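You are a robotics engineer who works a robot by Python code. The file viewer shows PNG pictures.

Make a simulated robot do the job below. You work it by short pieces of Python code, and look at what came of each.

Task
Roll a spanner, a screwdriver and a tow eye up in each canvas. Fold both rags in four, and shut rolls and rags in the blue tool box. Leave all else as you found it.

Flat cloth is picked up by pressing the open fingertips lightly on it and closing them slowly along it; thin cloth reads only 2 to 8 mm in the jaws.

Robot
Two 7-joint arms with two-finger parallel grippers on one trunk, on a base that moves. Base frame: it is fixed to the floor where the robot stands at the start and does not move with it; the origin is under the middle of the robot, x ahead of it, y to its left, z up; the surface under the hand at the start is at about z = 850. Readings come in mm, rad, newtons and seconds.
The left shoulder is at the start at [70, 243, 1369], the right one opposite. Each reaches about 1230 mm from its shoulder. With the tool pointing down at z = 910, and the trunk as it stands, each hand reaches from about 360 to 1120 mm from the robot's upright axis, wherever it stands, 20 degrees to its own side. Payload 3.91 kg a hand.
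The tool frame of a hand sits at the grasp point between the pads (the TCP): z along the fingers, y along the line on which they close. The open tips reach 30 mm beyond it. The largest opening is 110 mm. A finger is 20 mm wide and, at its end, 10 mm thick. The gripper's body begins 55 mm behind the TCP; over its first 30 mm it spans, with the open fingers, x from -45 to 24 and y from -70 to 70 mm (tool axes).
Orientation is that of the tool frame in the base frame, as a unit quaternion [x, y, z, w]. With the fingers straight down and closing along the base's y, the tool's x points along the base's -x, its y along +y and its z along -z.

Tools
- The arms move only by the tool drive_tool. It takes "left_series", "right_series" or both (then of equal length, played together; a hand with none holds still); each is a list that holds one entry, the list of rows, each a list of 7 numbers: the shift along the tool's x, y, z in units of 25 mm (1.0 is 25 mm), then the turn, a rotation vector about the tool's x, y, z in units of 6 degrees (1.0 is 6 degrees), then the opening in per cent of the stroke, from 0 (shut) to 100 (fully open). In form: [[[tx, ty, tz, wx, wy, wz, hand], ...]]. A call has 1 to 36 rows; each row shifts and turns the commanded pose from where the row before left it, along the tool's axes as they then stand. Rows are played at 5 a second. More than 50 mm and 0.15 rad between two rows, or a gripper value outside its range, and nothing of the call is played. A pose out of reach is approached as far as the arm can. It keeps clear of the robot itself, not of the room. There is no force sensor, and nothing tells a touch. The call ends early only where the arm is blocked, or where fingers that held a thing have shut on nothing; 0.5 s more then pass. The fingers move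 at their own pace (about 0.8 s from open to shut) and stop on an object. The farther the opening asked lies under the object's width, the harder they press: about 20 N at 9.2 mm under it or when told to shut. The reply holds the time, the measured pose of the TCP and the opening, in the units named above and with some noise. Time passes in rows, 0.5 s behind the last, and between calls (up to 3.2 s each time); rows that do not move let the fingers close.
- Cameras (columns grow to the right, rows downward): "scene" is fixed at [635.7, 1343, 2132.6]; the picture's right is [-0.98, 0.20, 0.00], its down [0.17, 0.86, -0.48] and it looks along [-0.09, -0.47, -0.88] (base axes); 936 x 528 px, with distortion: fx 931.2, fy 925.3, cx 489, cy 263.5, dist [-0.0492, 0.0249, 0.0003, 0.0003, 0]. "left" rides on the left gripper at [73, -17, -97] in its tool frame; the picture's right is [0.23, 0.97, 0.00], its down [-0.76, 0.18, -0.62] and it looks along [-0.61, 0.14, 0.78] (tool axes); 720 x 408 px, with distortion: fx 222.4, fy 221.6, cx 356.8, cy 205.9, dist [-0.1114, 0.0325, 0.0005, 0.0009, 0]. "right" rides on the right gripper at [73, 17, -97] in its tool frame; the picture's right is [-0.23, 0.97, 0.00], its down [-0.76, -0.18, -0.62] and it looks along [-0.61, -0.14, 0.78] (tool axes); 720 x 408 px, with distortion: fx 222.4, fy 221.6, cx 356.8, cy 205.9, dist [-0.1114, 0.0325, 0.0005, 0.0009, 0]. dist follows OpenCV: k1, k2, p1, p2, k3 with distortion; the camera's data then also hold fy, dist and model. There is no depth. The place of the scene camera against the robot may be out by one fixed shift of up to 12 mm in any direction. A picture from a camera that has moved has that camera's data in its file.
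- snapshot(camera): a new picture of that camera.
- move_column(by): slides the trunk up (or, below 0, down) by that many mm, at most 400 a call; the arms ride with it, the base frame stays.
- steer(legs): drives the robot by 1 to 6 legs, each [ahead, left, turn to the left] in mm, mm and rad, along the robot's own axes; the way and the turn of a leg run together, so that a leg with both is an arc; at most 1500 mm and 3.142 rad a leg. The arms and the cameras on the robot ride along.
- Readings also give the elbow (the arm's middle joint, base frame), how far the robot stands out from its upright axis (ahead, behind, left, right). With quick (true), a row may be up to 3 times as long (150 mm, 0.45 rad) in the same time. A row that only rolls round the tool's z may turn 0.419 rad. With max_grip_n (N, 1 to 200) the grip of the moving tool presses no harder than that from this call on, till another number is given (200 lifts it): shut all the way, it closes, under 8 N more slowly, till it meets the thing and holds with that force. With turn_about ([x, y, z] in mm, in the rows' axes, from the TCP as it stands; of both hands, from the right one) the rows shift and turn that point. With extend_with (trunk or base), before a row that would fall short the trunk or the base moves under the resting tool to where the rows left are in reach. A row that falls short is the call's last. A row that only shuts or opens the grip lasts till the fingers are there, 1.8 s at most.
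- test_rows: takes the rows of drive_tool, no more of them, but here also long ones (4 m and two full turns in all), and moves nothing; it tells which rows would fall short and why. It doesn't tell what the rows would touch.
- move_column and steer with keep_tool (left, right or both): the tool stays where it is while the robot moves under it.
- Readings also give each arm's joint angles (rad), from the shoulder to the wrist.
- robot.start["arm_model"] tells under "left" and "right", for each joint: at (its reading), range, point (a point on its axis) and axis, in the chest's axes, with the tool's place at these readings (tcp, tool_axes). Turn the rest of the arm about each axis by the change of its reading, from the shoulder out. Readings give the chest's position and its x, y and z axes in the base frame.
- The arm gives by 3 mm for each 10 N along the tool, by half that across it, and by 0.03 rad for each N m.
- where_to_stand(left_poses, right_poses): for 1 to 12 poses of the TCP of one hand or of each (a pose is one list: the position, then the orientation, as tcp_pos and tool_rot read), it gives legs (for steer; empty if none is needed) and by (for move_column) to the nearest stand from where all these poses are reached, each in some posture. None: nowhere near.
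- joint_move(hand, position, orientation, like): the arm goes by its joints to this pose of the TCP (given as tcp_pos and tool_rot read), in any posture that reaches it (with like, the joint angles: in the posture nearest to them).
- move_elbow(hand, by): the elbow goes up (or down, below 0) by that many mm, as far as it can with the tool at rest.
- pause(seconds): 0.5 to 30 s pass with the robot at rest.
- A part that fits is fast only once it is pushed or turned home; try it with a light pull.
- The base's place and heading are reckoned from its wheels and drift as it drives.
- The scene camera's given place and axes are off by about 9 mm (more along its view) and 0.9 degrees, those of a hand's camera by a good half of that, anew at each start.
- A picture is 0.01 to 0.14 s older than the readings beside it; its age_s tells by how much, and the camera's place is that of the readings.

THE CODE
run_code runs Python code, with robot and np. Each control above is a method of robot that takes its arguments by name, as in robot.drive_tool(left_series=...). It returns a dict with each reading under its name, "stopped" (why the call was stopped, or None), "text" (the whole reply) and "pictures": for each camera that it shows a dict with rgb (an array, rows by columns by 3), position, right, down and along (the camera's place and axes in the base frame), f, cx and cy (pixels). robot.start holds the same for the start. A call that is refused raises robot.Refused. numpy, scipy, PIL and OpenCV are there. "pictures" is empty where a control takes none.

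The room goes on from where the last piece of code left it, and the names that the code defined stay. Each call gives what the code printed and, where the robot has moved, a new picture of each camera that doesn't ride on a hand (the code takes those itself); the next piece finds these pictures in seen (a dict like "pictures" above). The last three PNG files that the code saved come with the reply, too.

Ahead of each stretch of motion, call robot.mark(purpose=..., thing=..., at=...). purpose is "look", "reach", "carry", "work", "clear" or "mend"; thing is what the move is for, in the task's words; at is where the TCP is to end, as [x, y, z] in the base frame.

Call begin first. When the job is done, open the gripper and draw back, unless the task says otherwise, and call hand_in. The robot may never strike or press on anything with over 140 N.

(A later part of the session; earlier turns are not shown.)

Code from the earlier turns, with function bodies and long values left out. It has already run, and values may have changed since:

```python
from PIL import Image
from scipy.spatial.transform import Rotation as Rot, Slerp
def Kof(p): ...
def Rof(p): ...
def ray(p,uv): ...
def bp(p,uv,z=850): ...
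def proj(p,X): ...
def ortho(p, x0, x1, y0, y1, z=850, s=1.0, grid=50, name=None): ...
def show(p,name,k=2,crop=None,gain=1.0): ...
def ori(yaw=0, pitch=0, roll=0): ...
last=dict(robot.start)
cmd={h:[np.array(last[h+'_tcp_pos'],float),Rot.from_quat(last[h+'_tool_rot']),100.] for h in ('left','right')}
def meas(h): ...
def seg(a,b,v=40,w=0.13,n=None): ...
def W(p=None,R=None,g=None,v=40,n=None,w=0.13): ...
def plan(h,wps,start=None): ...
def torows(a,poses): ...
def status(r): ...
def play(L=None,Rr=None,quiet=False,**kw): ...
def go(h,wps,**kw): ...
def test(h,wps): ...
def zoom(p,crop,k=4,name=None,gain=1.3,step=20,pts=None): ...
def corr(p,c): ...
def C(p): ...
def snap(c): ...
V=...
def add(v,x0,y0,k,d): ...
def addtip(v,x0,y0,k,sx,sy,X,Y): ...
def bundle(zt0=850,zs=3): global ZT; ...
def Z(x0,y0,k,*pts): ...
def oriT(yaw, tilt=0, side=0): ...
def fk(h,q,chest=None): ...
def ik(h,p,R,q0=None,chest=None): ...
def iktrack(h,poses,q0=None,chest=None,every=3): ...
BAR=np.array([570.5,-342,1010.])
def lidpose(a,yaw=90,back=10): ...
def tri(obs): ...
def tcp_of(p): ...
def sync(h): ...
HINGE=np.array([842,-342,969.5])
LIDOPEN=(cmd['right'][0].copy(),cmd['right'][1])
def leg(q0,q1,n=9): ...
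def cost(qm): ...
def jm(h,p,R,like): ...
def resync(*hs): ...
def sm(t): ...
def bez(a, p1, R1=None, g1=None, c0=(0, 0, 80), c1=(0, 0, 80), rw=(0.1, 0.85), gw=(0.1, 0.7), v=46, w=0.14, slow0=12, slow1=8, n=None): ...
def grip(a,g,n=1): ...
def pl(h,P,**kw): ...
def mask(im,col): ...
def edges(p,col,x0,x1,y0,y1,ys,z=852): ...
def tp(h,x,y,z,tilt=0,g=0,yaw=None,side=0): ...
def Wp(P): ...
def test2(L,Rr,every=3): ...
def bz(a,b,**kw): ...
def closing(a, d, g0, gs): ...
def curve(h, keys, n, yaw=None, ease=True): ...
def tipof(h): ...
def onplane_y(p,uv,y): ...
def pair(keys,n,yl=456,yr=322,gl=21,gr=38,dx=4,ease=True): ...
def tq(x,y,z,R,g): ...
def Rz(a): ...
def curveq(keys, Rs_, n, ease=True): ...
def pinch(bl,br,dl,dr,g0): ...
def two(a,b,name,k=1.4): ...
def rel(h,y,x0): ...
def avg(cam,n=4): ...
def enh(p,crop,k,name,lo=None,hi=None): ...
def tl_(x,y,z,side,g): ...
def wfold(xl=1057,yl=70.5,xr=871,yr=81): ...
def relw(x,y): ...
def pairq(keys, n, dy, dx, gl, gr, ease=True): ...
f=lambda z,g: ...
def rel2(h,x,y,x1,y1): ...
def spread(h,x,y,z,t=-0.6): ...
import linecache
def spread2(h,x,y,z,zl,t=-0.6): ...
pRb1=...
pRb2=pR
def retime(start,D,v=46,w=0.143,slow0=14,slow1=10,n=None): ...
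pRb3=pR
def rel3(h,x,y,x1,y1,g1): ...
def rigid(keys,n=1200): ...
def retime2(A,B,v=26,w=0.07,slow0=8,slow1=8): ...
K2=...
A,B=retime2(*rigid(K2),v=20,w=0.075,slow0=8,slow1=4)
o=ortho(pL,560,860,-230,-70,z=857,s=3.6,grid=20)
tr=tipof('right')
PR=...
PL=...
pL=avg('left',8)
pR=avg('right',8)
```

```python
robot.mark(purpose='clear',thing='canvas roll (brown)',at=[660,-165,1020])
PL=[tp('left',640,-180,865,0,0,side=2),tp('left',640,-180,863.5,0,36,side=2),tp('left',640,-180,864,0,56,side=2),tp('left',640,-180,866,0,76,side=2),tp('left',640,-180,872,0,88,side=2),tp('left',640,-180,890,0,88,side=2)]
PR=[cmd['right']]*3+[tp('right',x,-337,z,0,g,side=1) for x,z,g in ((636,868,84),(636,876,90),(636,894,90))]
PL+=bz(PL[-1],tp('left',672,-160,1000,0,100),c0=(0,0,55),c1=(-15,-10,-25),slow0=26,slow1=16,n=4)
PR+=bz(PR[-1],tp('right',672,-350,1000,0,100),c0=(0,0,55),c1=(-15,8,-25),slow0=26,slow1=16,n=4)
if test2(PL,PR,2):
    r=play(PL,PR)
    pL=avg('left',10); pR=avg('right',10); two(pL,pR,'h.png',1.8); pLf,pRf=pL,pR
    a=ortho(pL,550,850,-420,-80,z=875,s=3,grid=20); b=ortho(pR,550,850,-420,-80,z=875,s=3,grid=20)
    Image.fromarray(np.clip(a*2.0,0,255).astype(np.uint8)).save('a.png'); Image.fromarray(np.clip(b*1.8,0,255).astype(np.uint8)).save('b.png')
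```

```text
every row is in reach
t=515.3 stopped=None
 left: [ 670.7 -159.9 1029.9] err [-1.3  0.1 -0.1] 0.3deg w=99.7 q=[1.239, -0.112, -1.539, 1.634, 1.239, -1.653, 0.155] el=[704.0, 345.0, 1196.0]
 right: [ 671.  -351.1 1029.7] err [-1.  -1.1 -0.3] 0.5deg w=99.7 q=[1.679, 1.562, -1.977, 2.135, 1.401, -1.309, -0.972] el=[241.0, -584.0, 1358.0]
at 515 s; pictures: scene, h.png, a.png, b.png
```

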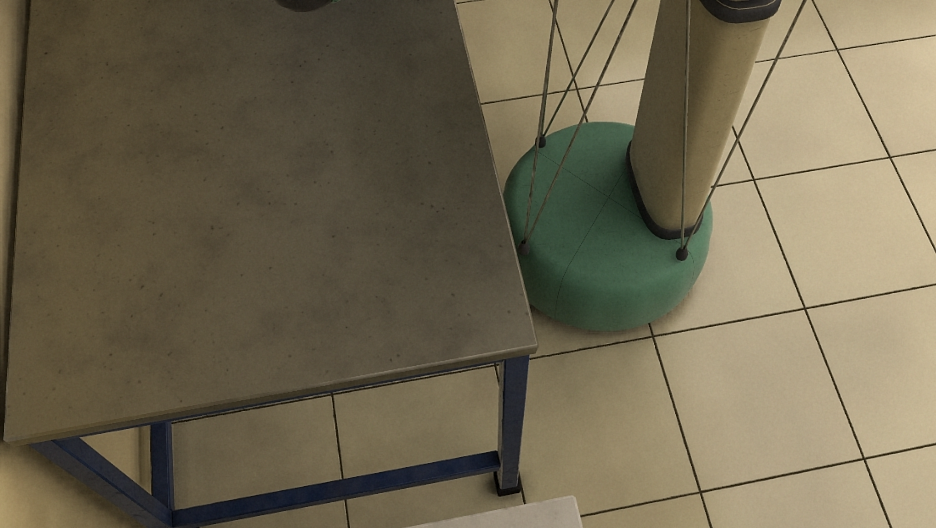

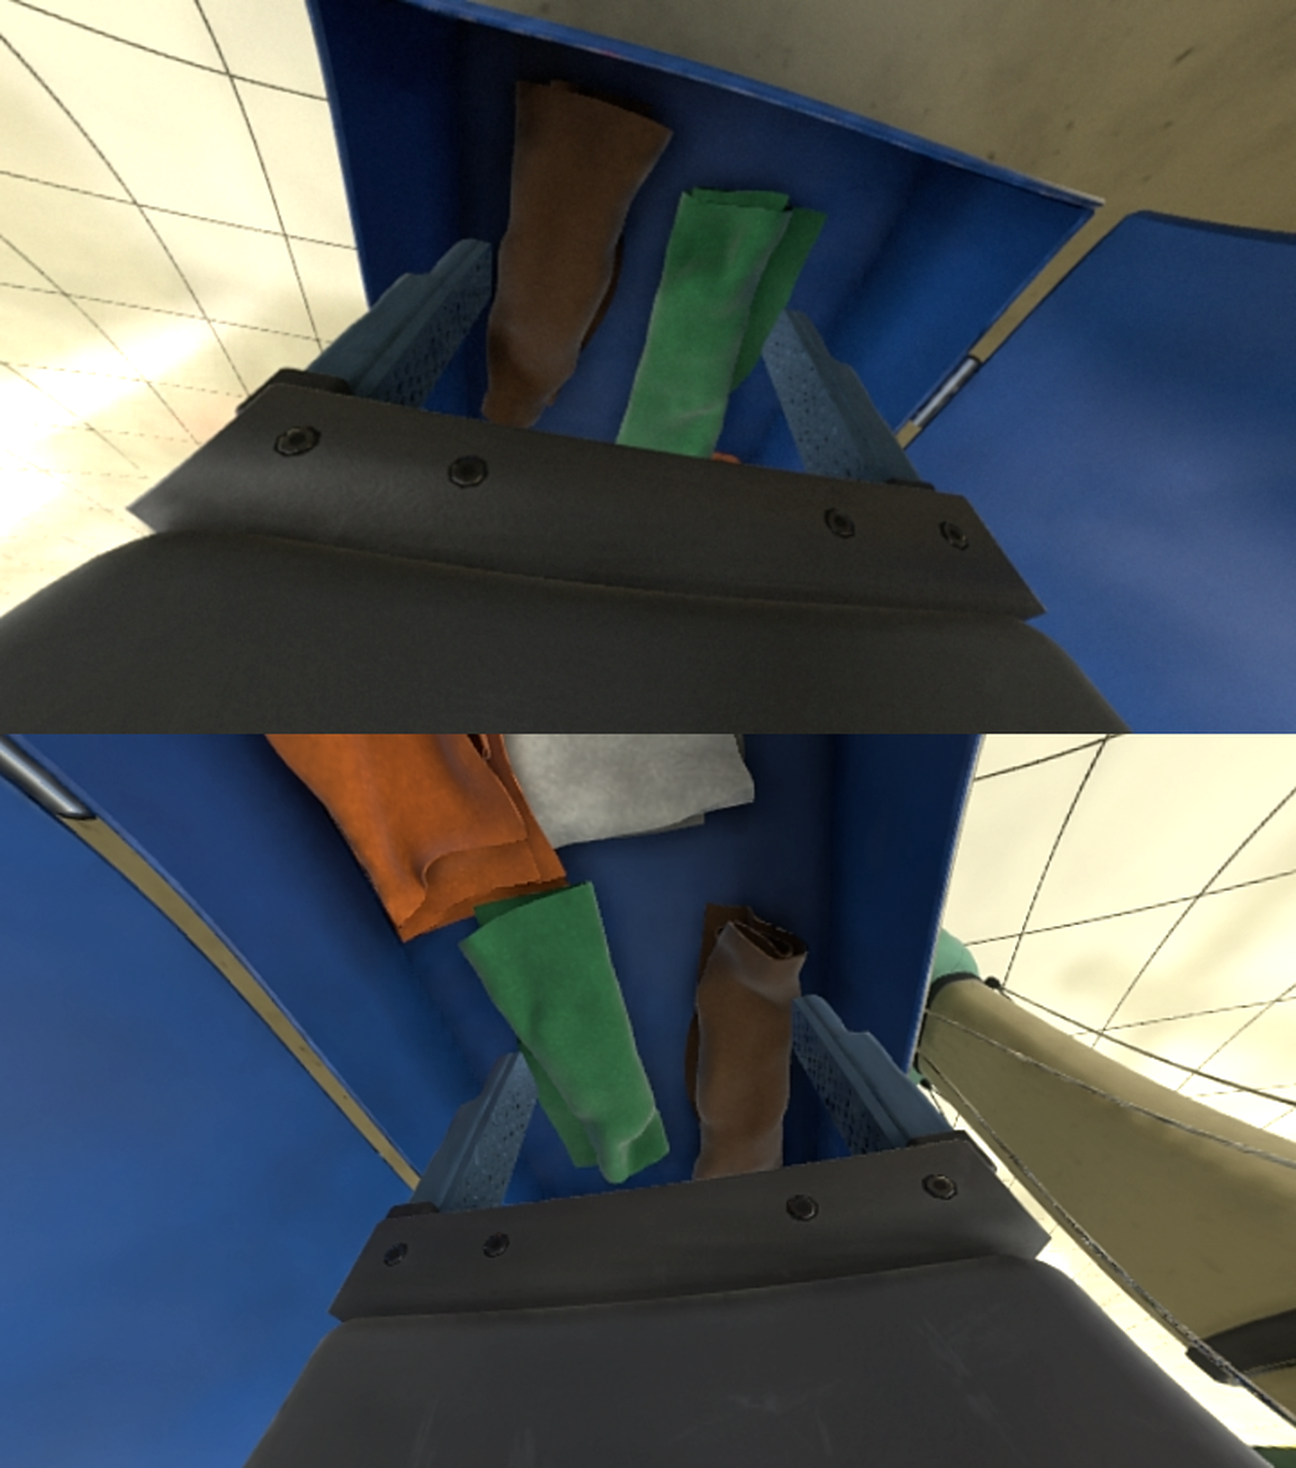

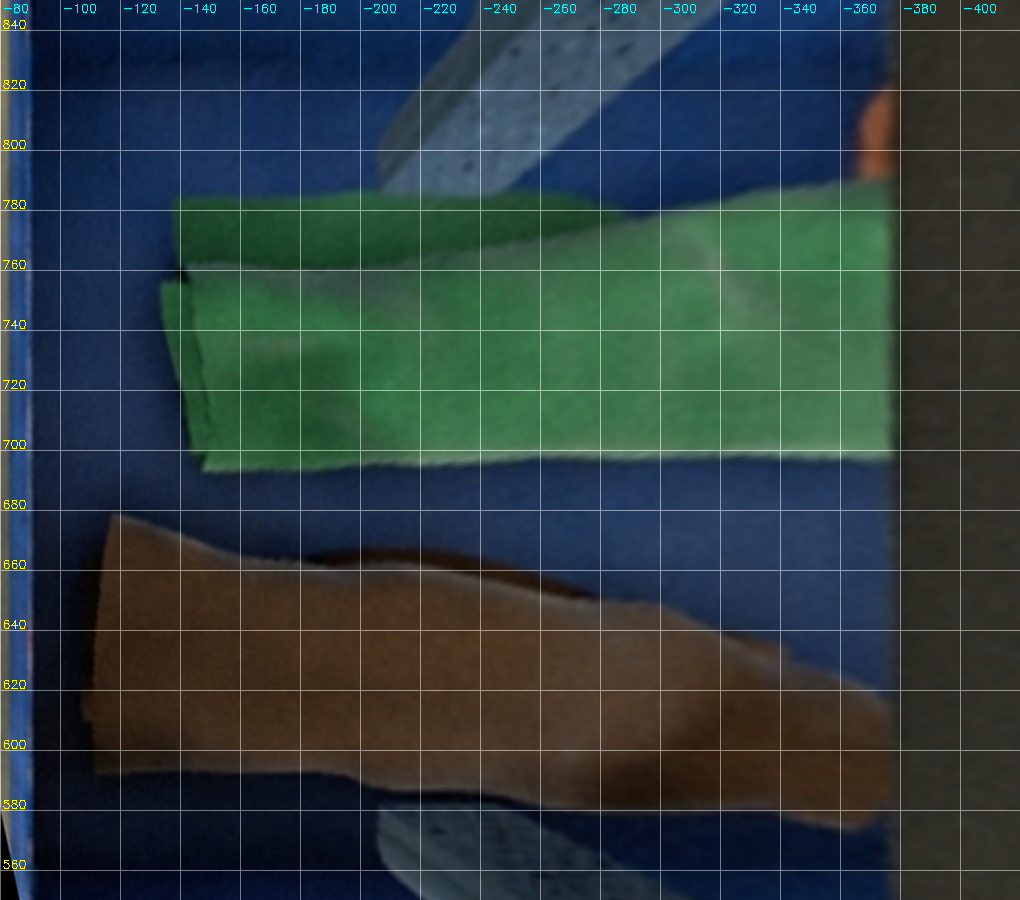

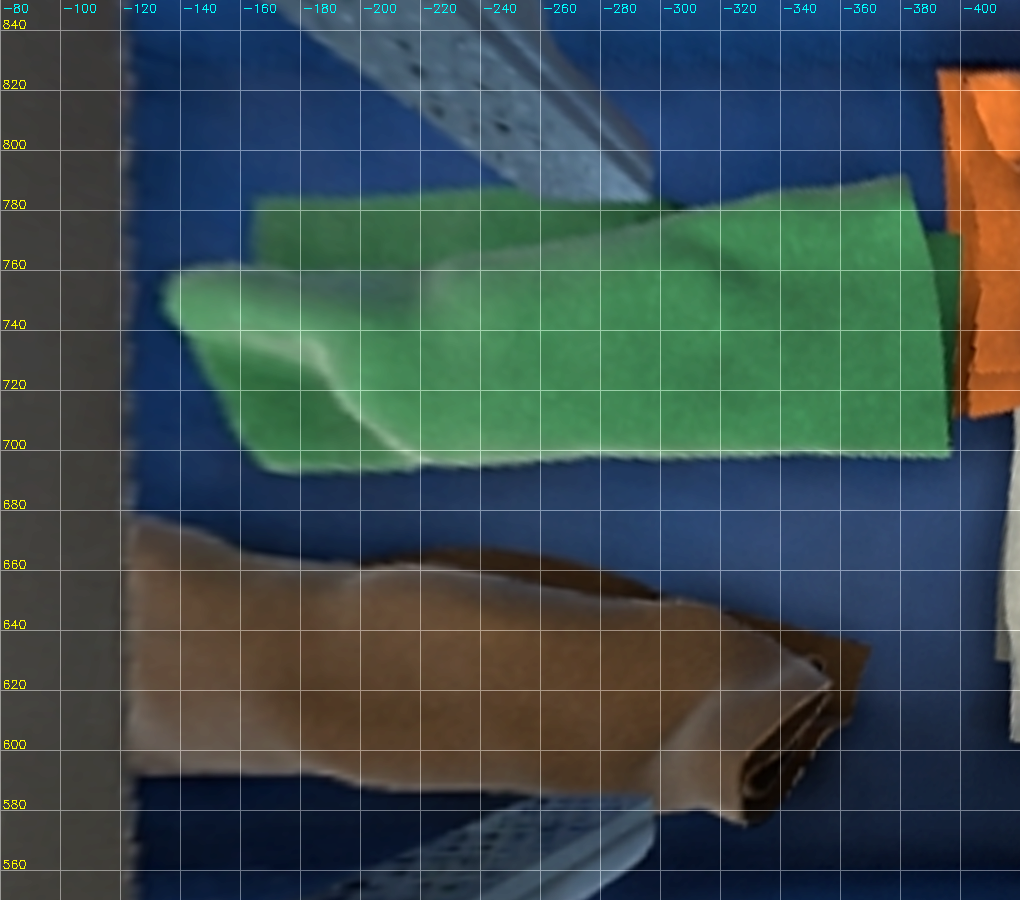

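```python
zoom(pR,(130,0,470,190),3.6,'a.png',gain=1.4)
zoom(pR,(370,80,470,170),10,'b.png',gain=3.0,step=10)
o=ortho(pR,580,860,-560,-360,z=864,s=3.6,grid=20); Image.fromarray(np.clip(o*1.4,0,255).astype(np.uint8)).save('o.png')
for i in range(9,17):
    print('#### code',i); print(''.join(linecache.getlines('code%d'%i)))
```

```text
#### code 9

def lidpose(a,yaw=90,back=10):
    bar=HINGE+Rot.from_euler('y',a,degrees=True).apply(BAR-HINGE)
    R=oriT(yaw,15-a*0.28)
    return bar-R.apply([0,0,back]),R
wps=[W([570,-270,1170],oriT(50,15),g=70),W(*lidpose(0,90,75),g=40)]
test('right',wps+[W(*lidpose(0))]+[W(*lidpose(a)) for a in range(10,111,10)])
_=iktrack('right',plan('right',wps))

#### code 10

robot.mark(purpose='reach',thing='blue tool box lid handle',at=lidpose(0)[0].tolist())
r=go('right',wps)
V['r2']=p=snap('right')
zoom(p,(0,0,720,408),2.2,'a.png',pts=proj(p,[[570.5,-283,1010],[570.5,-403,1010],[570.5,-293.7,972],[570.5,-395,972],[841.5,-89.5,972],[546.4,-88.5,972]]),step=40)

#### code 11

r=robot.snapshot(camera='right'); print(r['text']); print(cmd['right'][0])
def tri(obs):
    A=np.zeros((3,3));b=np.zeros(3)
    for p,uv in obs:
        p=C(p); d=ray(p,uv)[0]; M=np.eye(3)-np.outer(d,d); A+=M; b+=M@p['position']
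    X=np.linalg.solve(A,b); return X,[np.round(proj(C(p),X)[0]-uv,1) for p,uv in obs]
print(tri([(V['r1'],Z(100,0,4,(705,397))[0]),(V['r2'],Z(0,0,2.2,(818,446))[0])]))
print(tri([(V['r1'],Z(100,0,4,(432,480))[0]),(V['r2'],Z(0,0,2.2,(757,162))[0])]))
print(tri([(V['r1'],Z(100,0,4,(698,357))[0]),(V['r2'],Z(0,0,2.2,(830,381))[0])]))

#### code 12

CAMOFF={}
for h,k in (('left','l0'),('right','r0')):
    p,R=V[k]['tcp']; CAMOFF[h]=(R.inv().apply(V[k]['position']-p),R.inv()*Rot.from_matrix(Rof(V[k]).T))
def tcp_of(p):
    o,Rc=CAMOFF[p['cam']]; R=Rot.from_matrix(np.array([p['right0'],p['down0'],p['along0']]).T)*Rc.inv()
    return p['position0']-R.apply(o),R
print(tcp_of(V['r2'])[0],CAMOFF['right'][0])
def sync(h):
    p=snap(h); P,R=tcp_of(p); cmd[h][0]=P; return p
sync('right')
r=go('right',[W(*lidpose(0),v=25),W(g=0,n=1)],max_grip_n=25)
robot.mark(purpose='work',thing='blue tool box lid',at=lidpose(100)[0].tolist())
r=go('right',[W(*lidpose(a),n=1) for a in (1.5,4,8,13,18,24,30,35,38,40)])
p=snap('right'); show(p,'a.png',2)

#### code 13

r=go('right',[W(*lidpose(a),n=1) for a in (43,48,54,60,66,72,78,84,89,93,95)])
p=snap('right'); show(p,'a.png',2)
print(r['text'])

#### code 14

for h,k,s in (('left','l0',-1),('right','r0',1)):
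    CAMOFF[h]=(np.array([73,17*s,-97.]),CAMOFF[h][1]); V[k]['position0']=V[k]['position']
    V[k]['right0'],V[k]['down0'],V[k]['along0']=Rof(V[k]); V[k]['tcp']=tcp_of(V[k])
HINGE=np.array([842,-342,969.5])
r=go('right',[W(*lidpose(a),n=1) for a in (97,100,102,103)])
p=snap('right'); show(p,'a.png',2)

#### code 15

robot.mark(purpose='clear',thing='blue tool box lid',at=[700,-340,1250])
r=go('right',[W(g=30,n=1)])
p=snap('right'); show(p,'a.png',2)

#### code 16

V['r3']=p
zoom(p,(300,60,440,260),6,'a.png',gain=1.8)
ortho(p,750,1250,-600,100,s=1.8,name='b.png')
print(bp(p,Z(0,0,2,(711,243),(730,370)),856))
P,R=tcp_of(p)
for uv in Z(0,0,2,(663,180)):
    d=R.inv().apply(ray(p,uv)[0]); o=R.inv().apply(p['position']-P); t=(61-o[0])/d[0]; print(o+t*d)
at 515 s; pictures: a.png, b.png, o.png
```

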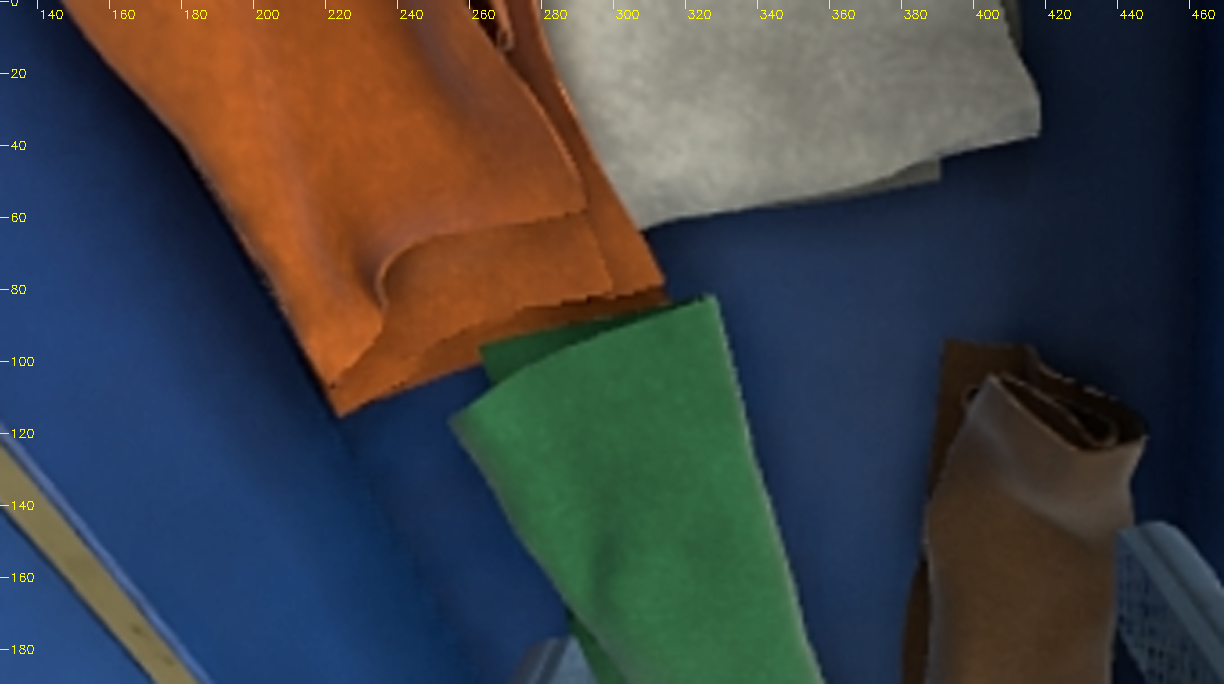

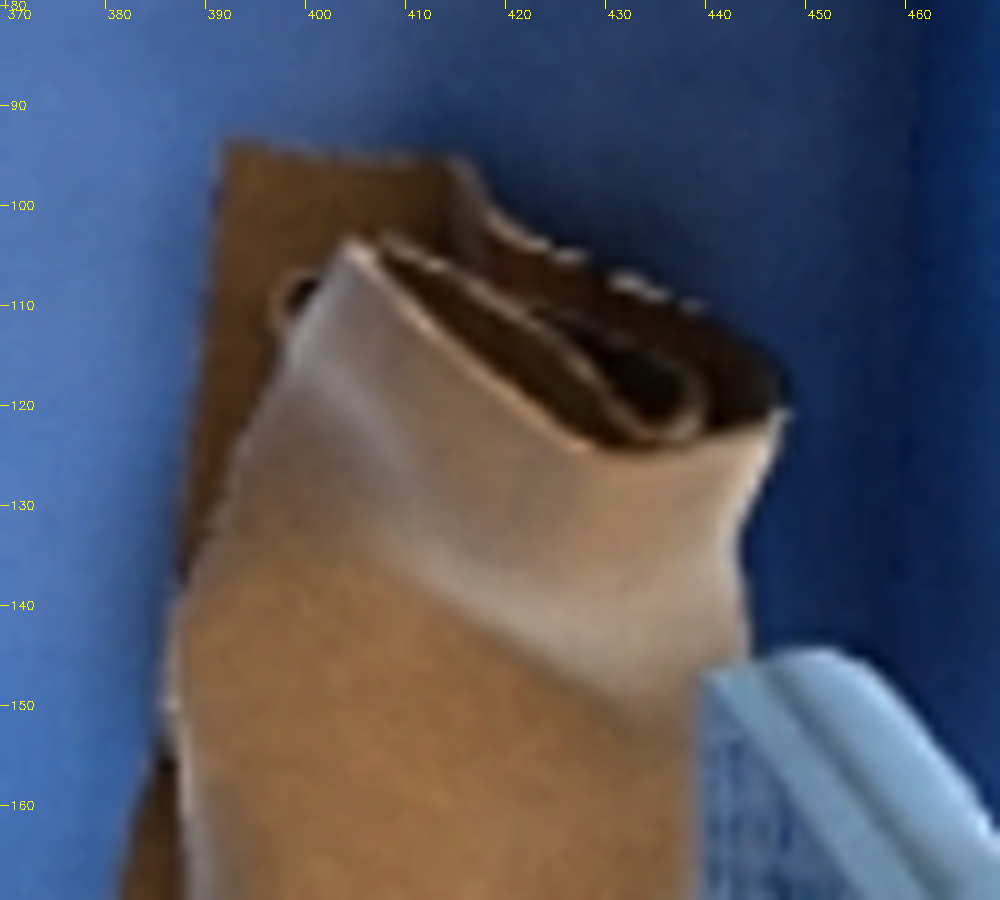

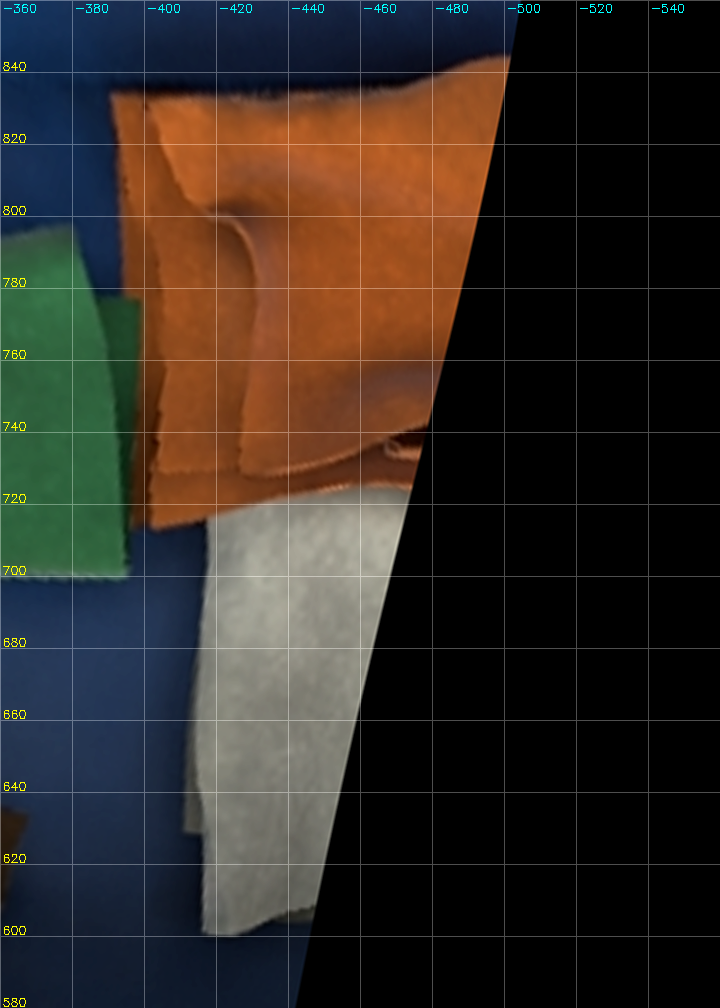

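```python
print(LIDOPEN,HINGE,BAR)
pp,Rp=lidpose(104.5,90,105); pp=pp+[2,0,0]; tipp=pp+Rp.apply([0,0,30]); print(pp,tipp)
s=tipof('right')
KR=[(s[0],s[1],s[2],0,100),(700,-347,1170,-2,80),(790,-344,1305,-7,50),(895,-342,1335,-12,32),(tipp[0],tipp[1],tipp[2],15-104.5*.28,30)]
PR=retime(cmd['right'],curve('right',KR,800,ease=False),v=44,slow0=18,slow1=10)
PL=bz(cmd['left'],tp('left',600,330,1030,0,100),c0=(0,80,70),c1=(0,-150,20),slow0=18,slow1=10,n=len(PR))
print(len(PR),np.round([p[0]+p[1].apply([0,0,30]) for p in PR]))
ok=test2(PL,PR,1)
full=[[*lidpose(a),0] for a in (104.5,90,75,60,45,30,15,0)]
r=robot.test_rows(right_series=[torows(cmd['right'],PR[::2]+[PR[-1]]+full)]); print(r['text'])
```

```text
(array([ 948.1, -341. , 1234.7]), Rotation.from_matrix(array([[-0. , -1. , -0.2],
                            [-1. ,  0. ,  0. ],
                            [ 0. ,  0.2, -1. ]]))) [ 842.  -342.   969.5] [ 570.5 -342.  1010. ]
[ 977.1 -342.  1324. ] [ 969.7 -342.  1294.9]
14 [[ 674. -349. 1030.]
 [ 679. -349. 1072.]
 [ 685. -348. 1114.]
 [ 695. -347. 1155.]
 [ 710. -347. 1194.]
 [ 729. -346. 1232.]
 [ 753. -345. 1267.]
 [ 781. -344. 1297.]
 [ 815. -343. 1321.]
 [ 854. -343. 1335.]
 [ 895. -342. 1335.]
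 [ 934. -342. 1320.]
 [ 959. -342. 1303.]
 [ 970. -342. 1295.]]
every row is in reach
every row is in reach
at 515 s; pictures: scene
```

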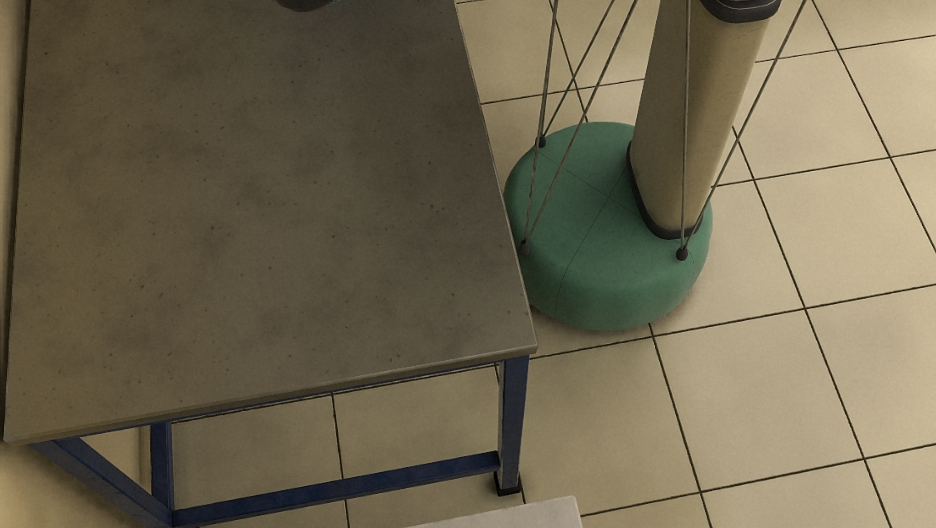

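```python
robot.mark(purpose='reach',thing='blue tool box lid handle',at=lidpose(104.5)[0].tolist())
r=play(PL,PR)
pR=avg('right',8); pH1=pR
def barpts(a,dx=0):
    c=HINGE+Rot.from_euler('y',a,degrees=True).apply(BAR-HINGE)+[dx,0,0]
    return np.array([c+[0,y,0] for y in (-60,-30,0,30,60)])
zoom(pR,(0,0,720,408),1.8,'a.png',gain=1.2,step=40)
zoom(pR,(260,20,460,260),4.5,'b.png',gain=1.5,pts=proj(pR,barpts(104.5)))
```

```text
t=519.5 stopped=None
 left: [ 598.7  329.7 1059.4] err [-1.3 -0.3 -0.6] 0.3deg w=99.7 q=[1.204, 0.866, -1.484, 2.459, 1.265, -1.632, 0.003] el=[553.0, 830.0, 1235.0]
 right: [ 974.3 -343.9 1324.6] err [-2.8 -1.9  0.6] 0.3deg w=29.0 q=[1.897, 0.962, -1.799, 1.299, 1.819, -1.883, -1.229] el=[525.0, -466.0, 1468.0]
at 519 s; pictures: scene, a.png, b.png
```

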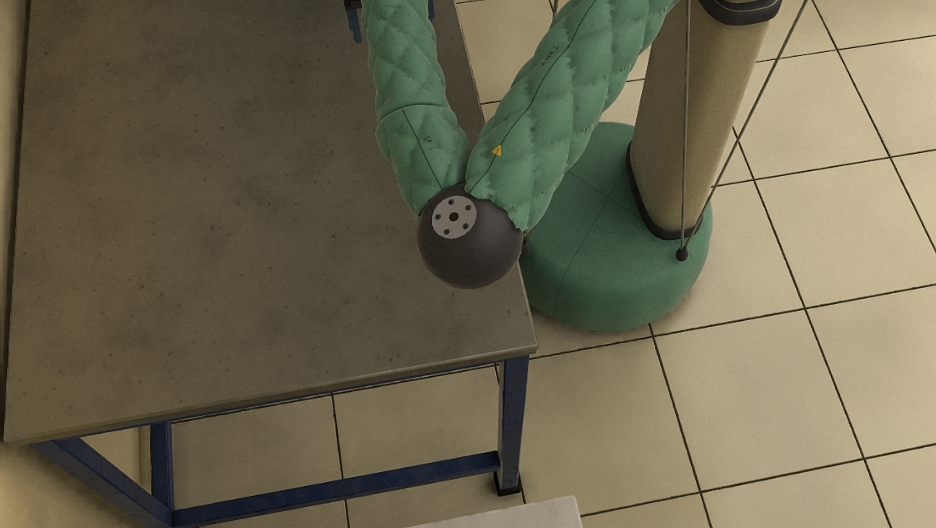

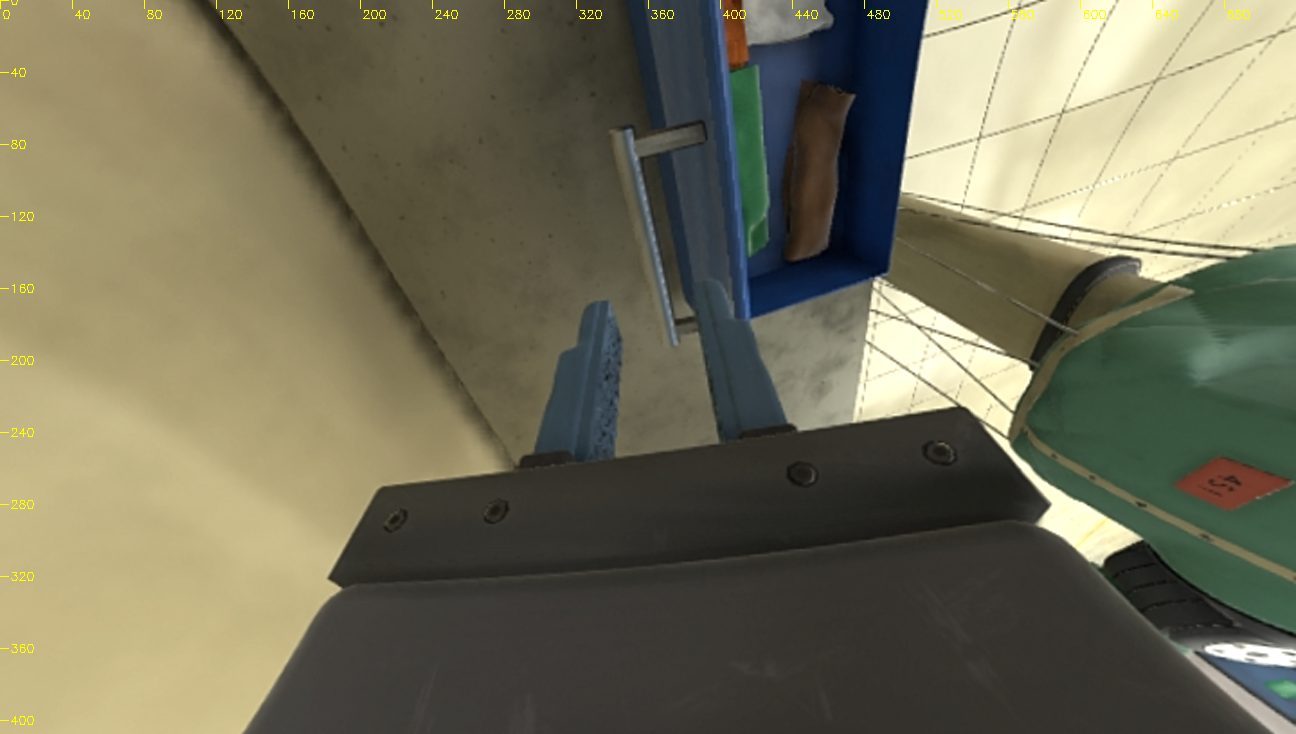

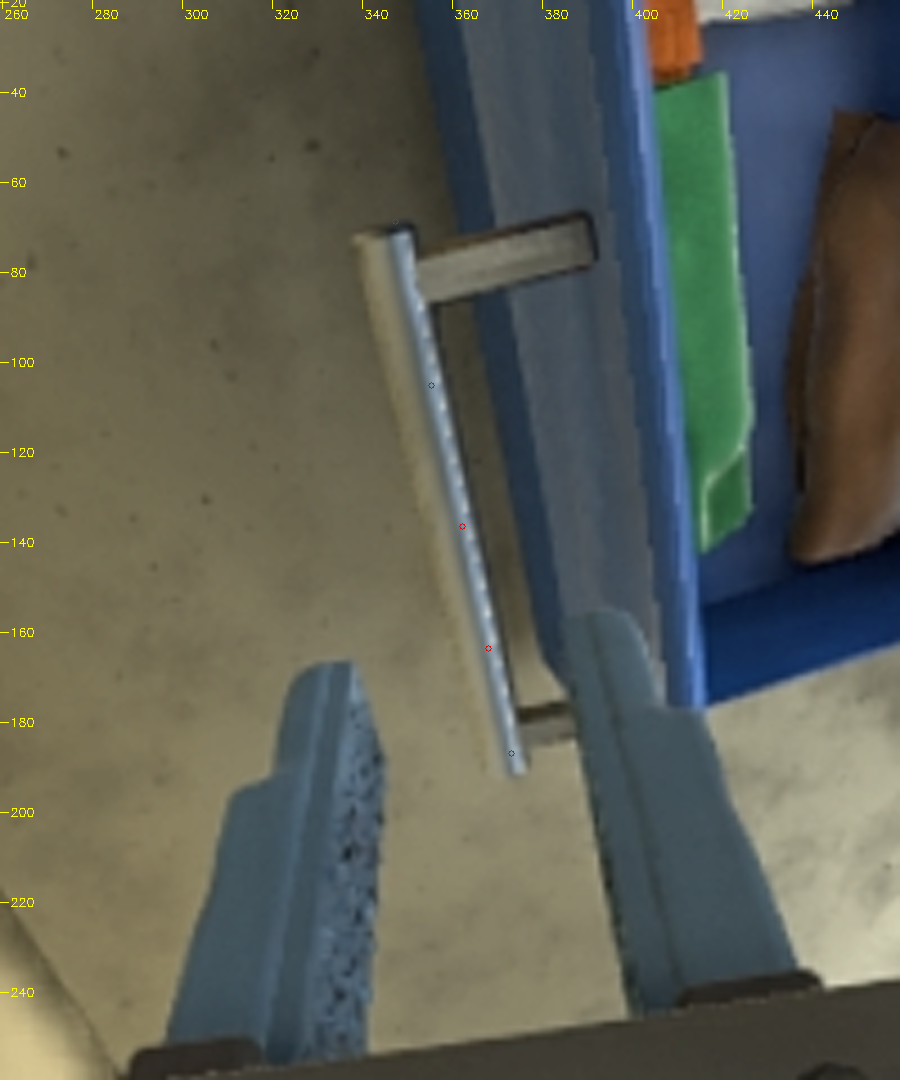

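```python
obs=[(pRb1,(204-.3,229.3-.3)),(pRb2,(132-.3,354.7-.3)),(pRf,(27.8-.3,29.4-.3)),(pRb3,(627.8-.3,279-.3)),(pLf,(943/1.8-.3,392/1.8-.3))]
A_=[];b_=[]
for p,uv in obs:
    d=ray(p,uv)[0]; n=np.array([-d[2],d[0]]); n/=np.linalg.norm(n); o=np.array(p['position'])[[0,2]]
    A_.append(n); b_.append(n@o); print(np.round(o),np.round(d[[0,2]],2))
X=np.linalg.lstsq(np.array(A_),np.array(b_),rcond=None)[0]; print(X,np.array(A_)@X-np.array(b_))
ims=[]
for p,uv in obs:
    u,v=int(uv[0]),int(uv[1]); im=zoom(p,(max(u-25,0),v-25,max(u-25,0)+50,v+25),5,gain=1.4,pts=[uv]); ims.append(im)
Image.fromarray(np.hstack(ims)).save('a.png')
```

```text
[ 662. 1129.] [ 0.7 -0.6]
[ 664. 1012.] [ 0.7 -0.2]
[ 657. 1129.] [ 0.8 -0.6]
[ 676. 1089.] [ 0.5 -0.3]
[ 658. 1123.] [ 0.7 -0.6]
[848.1 967.5] [ 0.5  0.2  0.1 -0.7  0. ]
at 519 s; pictures: a.png
```

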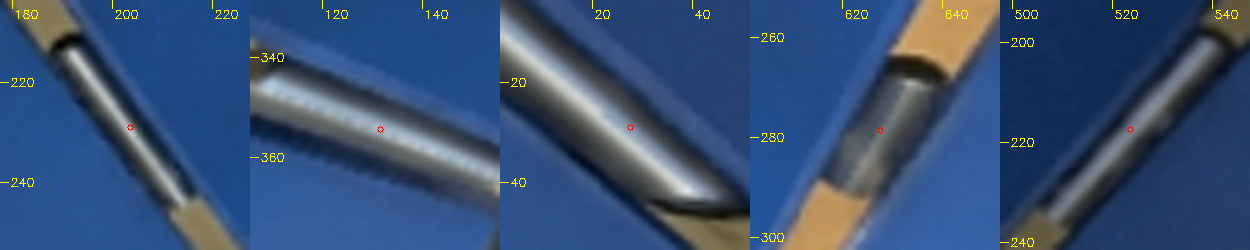

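```python
HINGE=np.array([848,-342,967.5]); BAR=np.array([573.5,-342,1010.])
off=np.array([1.5,1,0])
def LP(a,g=0,back=10):
    p,R=lidpose(a,90,back); return [p+off*min(1,max(a,0)/100),R,g/1.1]
print(LP(103.2)[0])
b=LP(103.2,30)
P=bz(cmd['right'],b,c0=cmd['right'][1].apply([0,0,25]),c1=b[1].apply([0,0,-25]),slow0=14,slow1=6,v=28)
r=play(None,P+[b,LP(103.2,0),LP(103.2,0)],max_grip_n=25)
pR=avg('right',3); show(pR,'a.png',1.6,gain=1.2)
if 7<last['right_gripper_width']<15:
    robot.mark(purpose='work',thing='blue tool box lid: shut it',at=LP(0)[0].tolist())
    r=play(None,[LP(a) for a in (102,99.5,96,91,85,79,73,67,61,55,49,43,37,31,25,20,15.5,11.5,8,5.5,3.5,2,1,0.3,-0.2)])
    pR=avg('right',5); show(pR,'b.png',1.8,gain=1.2)
```

```text
[ 956.  -341.  1234.7]
t=521.5 stopped=None
 left: [ 599.   329.7 1059.3] err [-1.  -0.3 -0.7] 0.3deg w=99.7 q=[1.203, 0.866, -1.484, 2.457, 1.264, -1.632, 0.002] el=[553.0, 830.0, 1235.0]
 right: [ 953.8 -342.4 1234.7] err [-2.2 -1.4 -0. ] 0.3deg w=11.3 q=[1.806, 1.023, -1.812, 1.403, 1.782, -1.768, -1.197] el=[507.0, -485.0, 1433.0]
t=526.8 stopped=None
 left: [ 598.5  329.8 1059.2] err [-1.5 -0.2 -0.8] 0.2deg w=99.7 q=[1.201, 0.867, -1.484, 2.45, 1.264, -1.627, -0.007] el=[552.0, 831.0, 1235.0]
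 right: [ 570.7 -343.1 1020.8] err [-0.1 -1.1  2.1] 0.4deg w=11.3 q=[1.703, 1.847, -2.08, 2.374, 1.094, -1.112, -0.939] el=[89.0, -573.0, 1336.0]
at 527 s; pictures: scene, a.png, b.png
```

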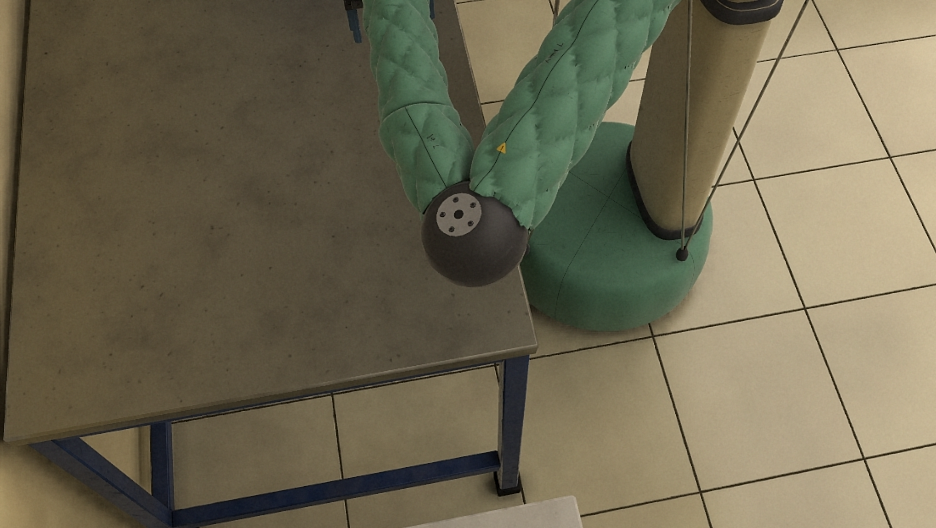

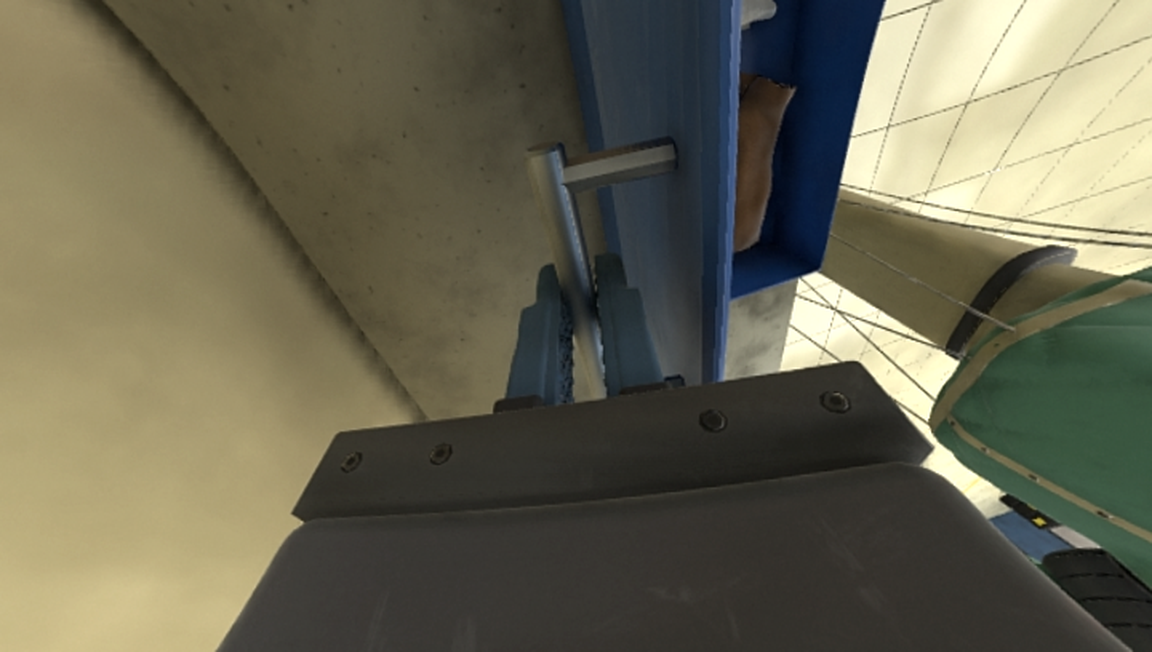

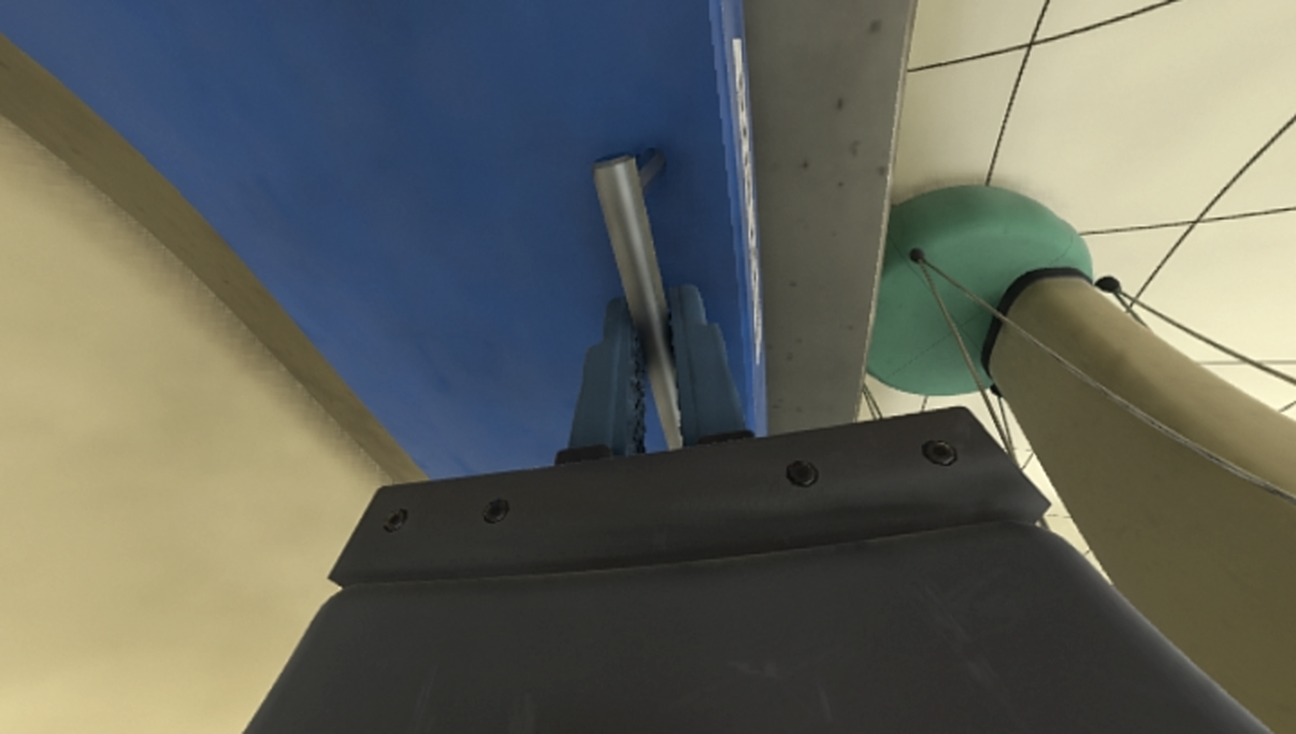

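```python
pC1=pR
robot.mark(purpose='clear',thing='blue tool box lid',at=[560,-342,1150])
a=LP(0.2,40)
e=[np.array([560,-342,1150.]),oriT(90,15),100]
P=[LP(0.1,40),a]+bz(a,e,c0=a[1].apply([0,0,-50]),c1=(0,0,-40),slow0=12,slow1=10,gw=(0.35,0.95))
r0=robot.test_rows(right_series=[torows(cmd['right'],P)]); print(r0['text'])
if 'every row' in r0['text']:
    r=play(None,P)
    pR=avg('right',8); pC2=pR
    pts=[[573.5,-283,1010],[573.5,-403,1010],[573.5,-293.7,972],[573.5,-395,972],[844.5,-89.5,972],[549.4,-88.5,972],[549.4,-200,972],[549.4,-300,972],[549.4,-400,972],[549.4,-450,972]]
    zoom(pR,(0,0,720,408),1.8,'a.png',gain=1.2,step=40)
    zoom(pR,(300,0,480,250),4.5,'b.png',gain=1.5,pts=proj(pR,pts))
    p=V['r2']; zoom(p,(300,0,480,250),4.5,'c.png',gain=1.5,pts=proj(p,np.array(pts)-[3,0,0]))
```

```text
every row is in reach
t=529.2 stopped=None
 left: [ 598.5  329.6 1059.2] err [-1.5 -0.4 -0.8] 0.3deg w=99.7 q=[1.201, 0.866, -1.485, 2.447, 1.264, -1.627, -0.009] el=[553.0, 830.0, 1235.0]
 right: [ 559.1 -342.8 1148.6] err [-0.9 -0.8 -1.4] 0.2deg w=110.0 q=[1.803, 1.923, -1.84, 2.447, 1.34, -1.367, -1.025] el=[55.0, -563.0, 1325.0]
at 529 s; pictures: scene, a.png, b.png, c.png
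```

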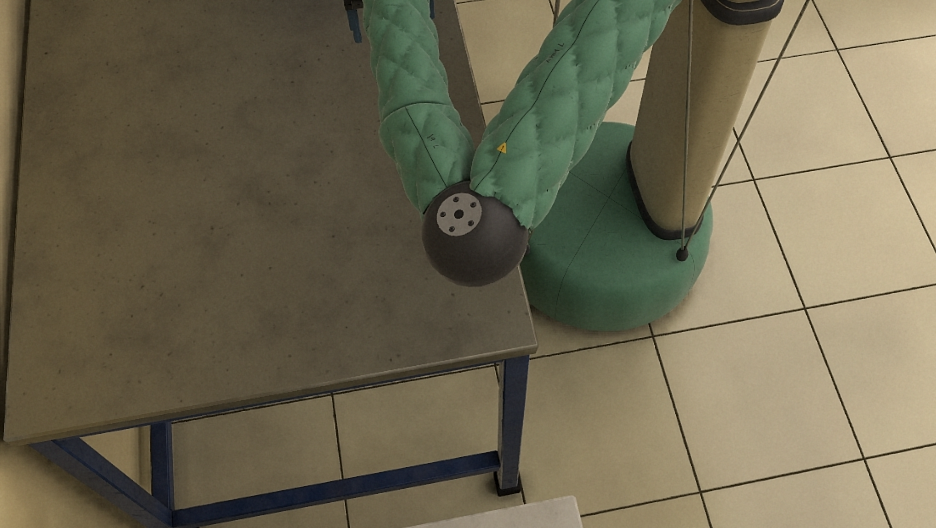

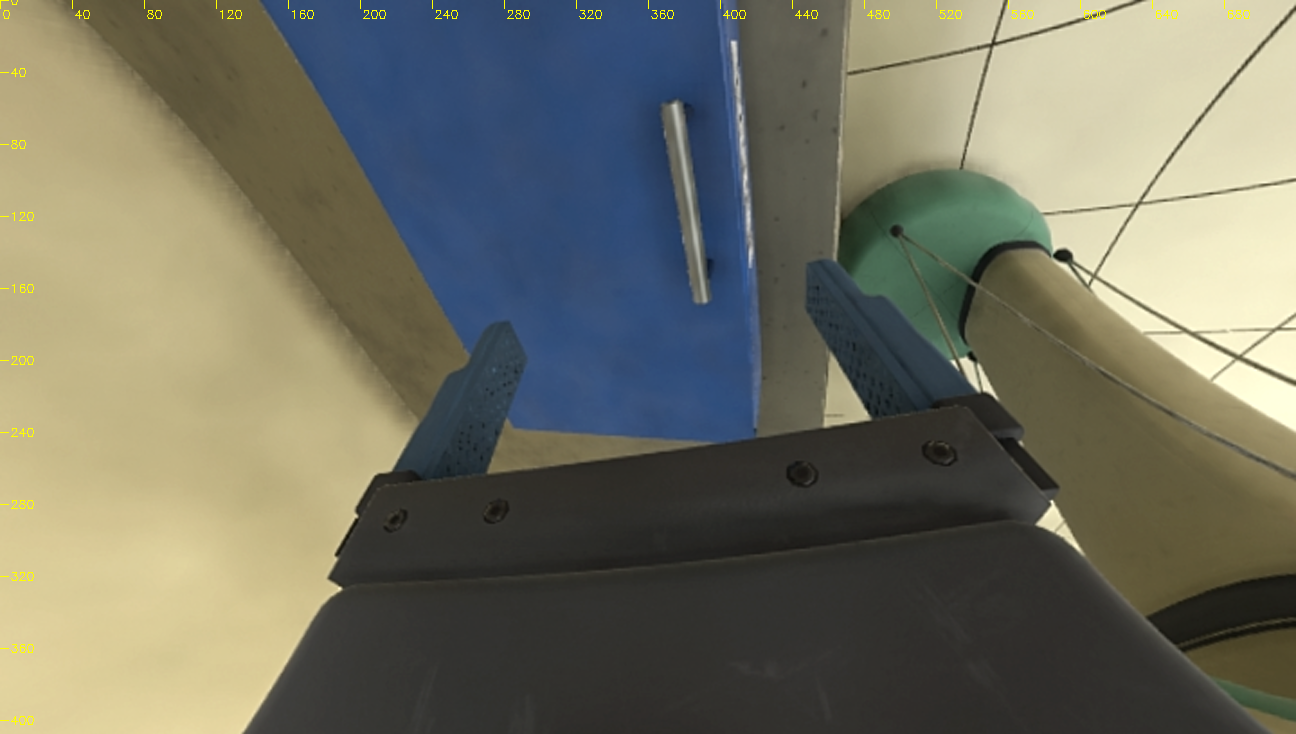

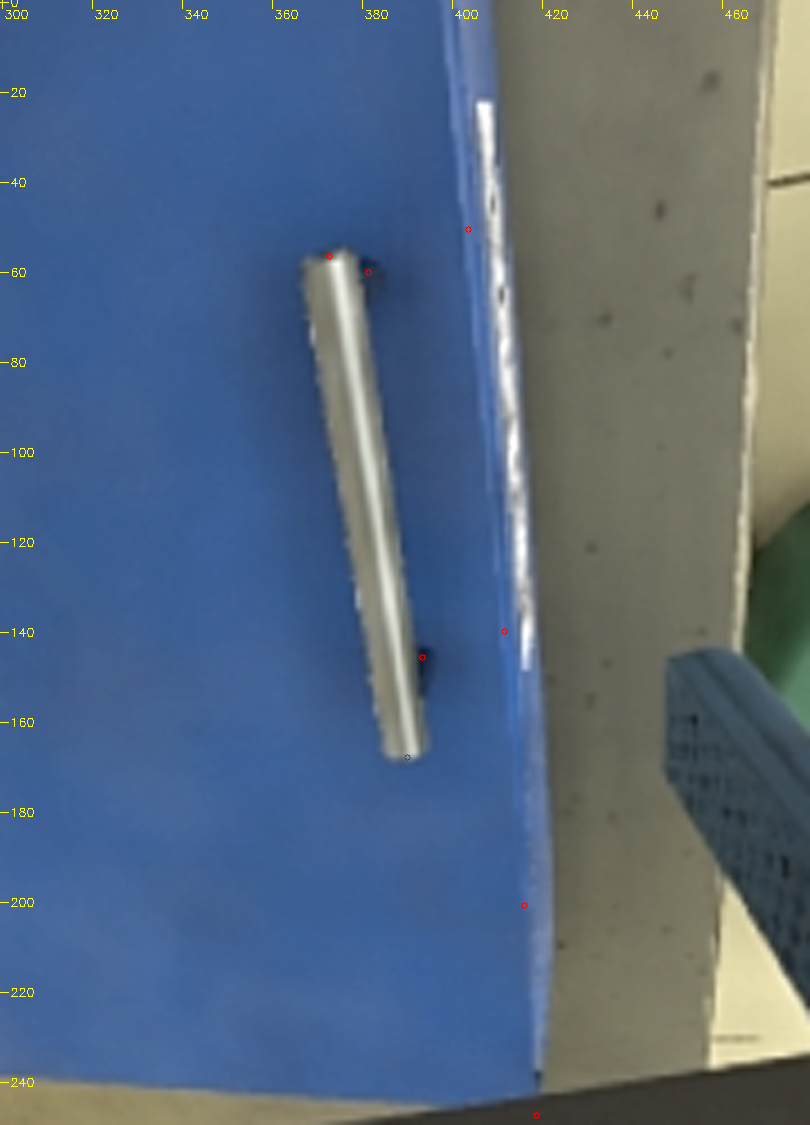

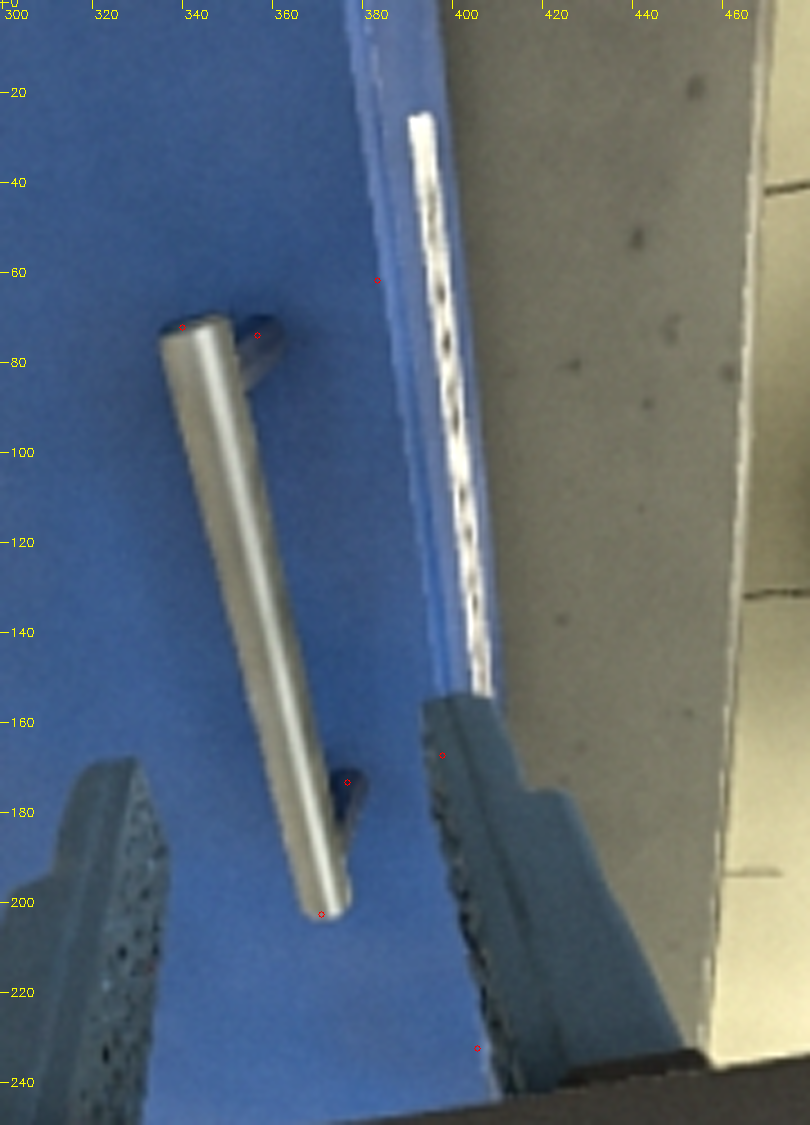

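```python
print(tri([(pC1,(341.5,88.5)),(pC2,(372.7,56))]))
pL=avg('left',5); pS=avg('scene',3)
show(pL,'a.png',1.8,gain=1.3); show(pS,'b.png',1.4,gain=1.3)
Image.fromarray(robot.start['pictures']['scene']['rgb']).resize((1310,739),Image.LANCZOS).save('c.png')
print(last['left_gripper_width'],last['right_gripper_width'])
```

```text
(array([ 574. , -402.9, 1006.9]), [array([-0.6, -0.7]), array([0.3, 0.4])])
99.7 110.0
at 529 s; pictures: a.png, b.png, c.png
```

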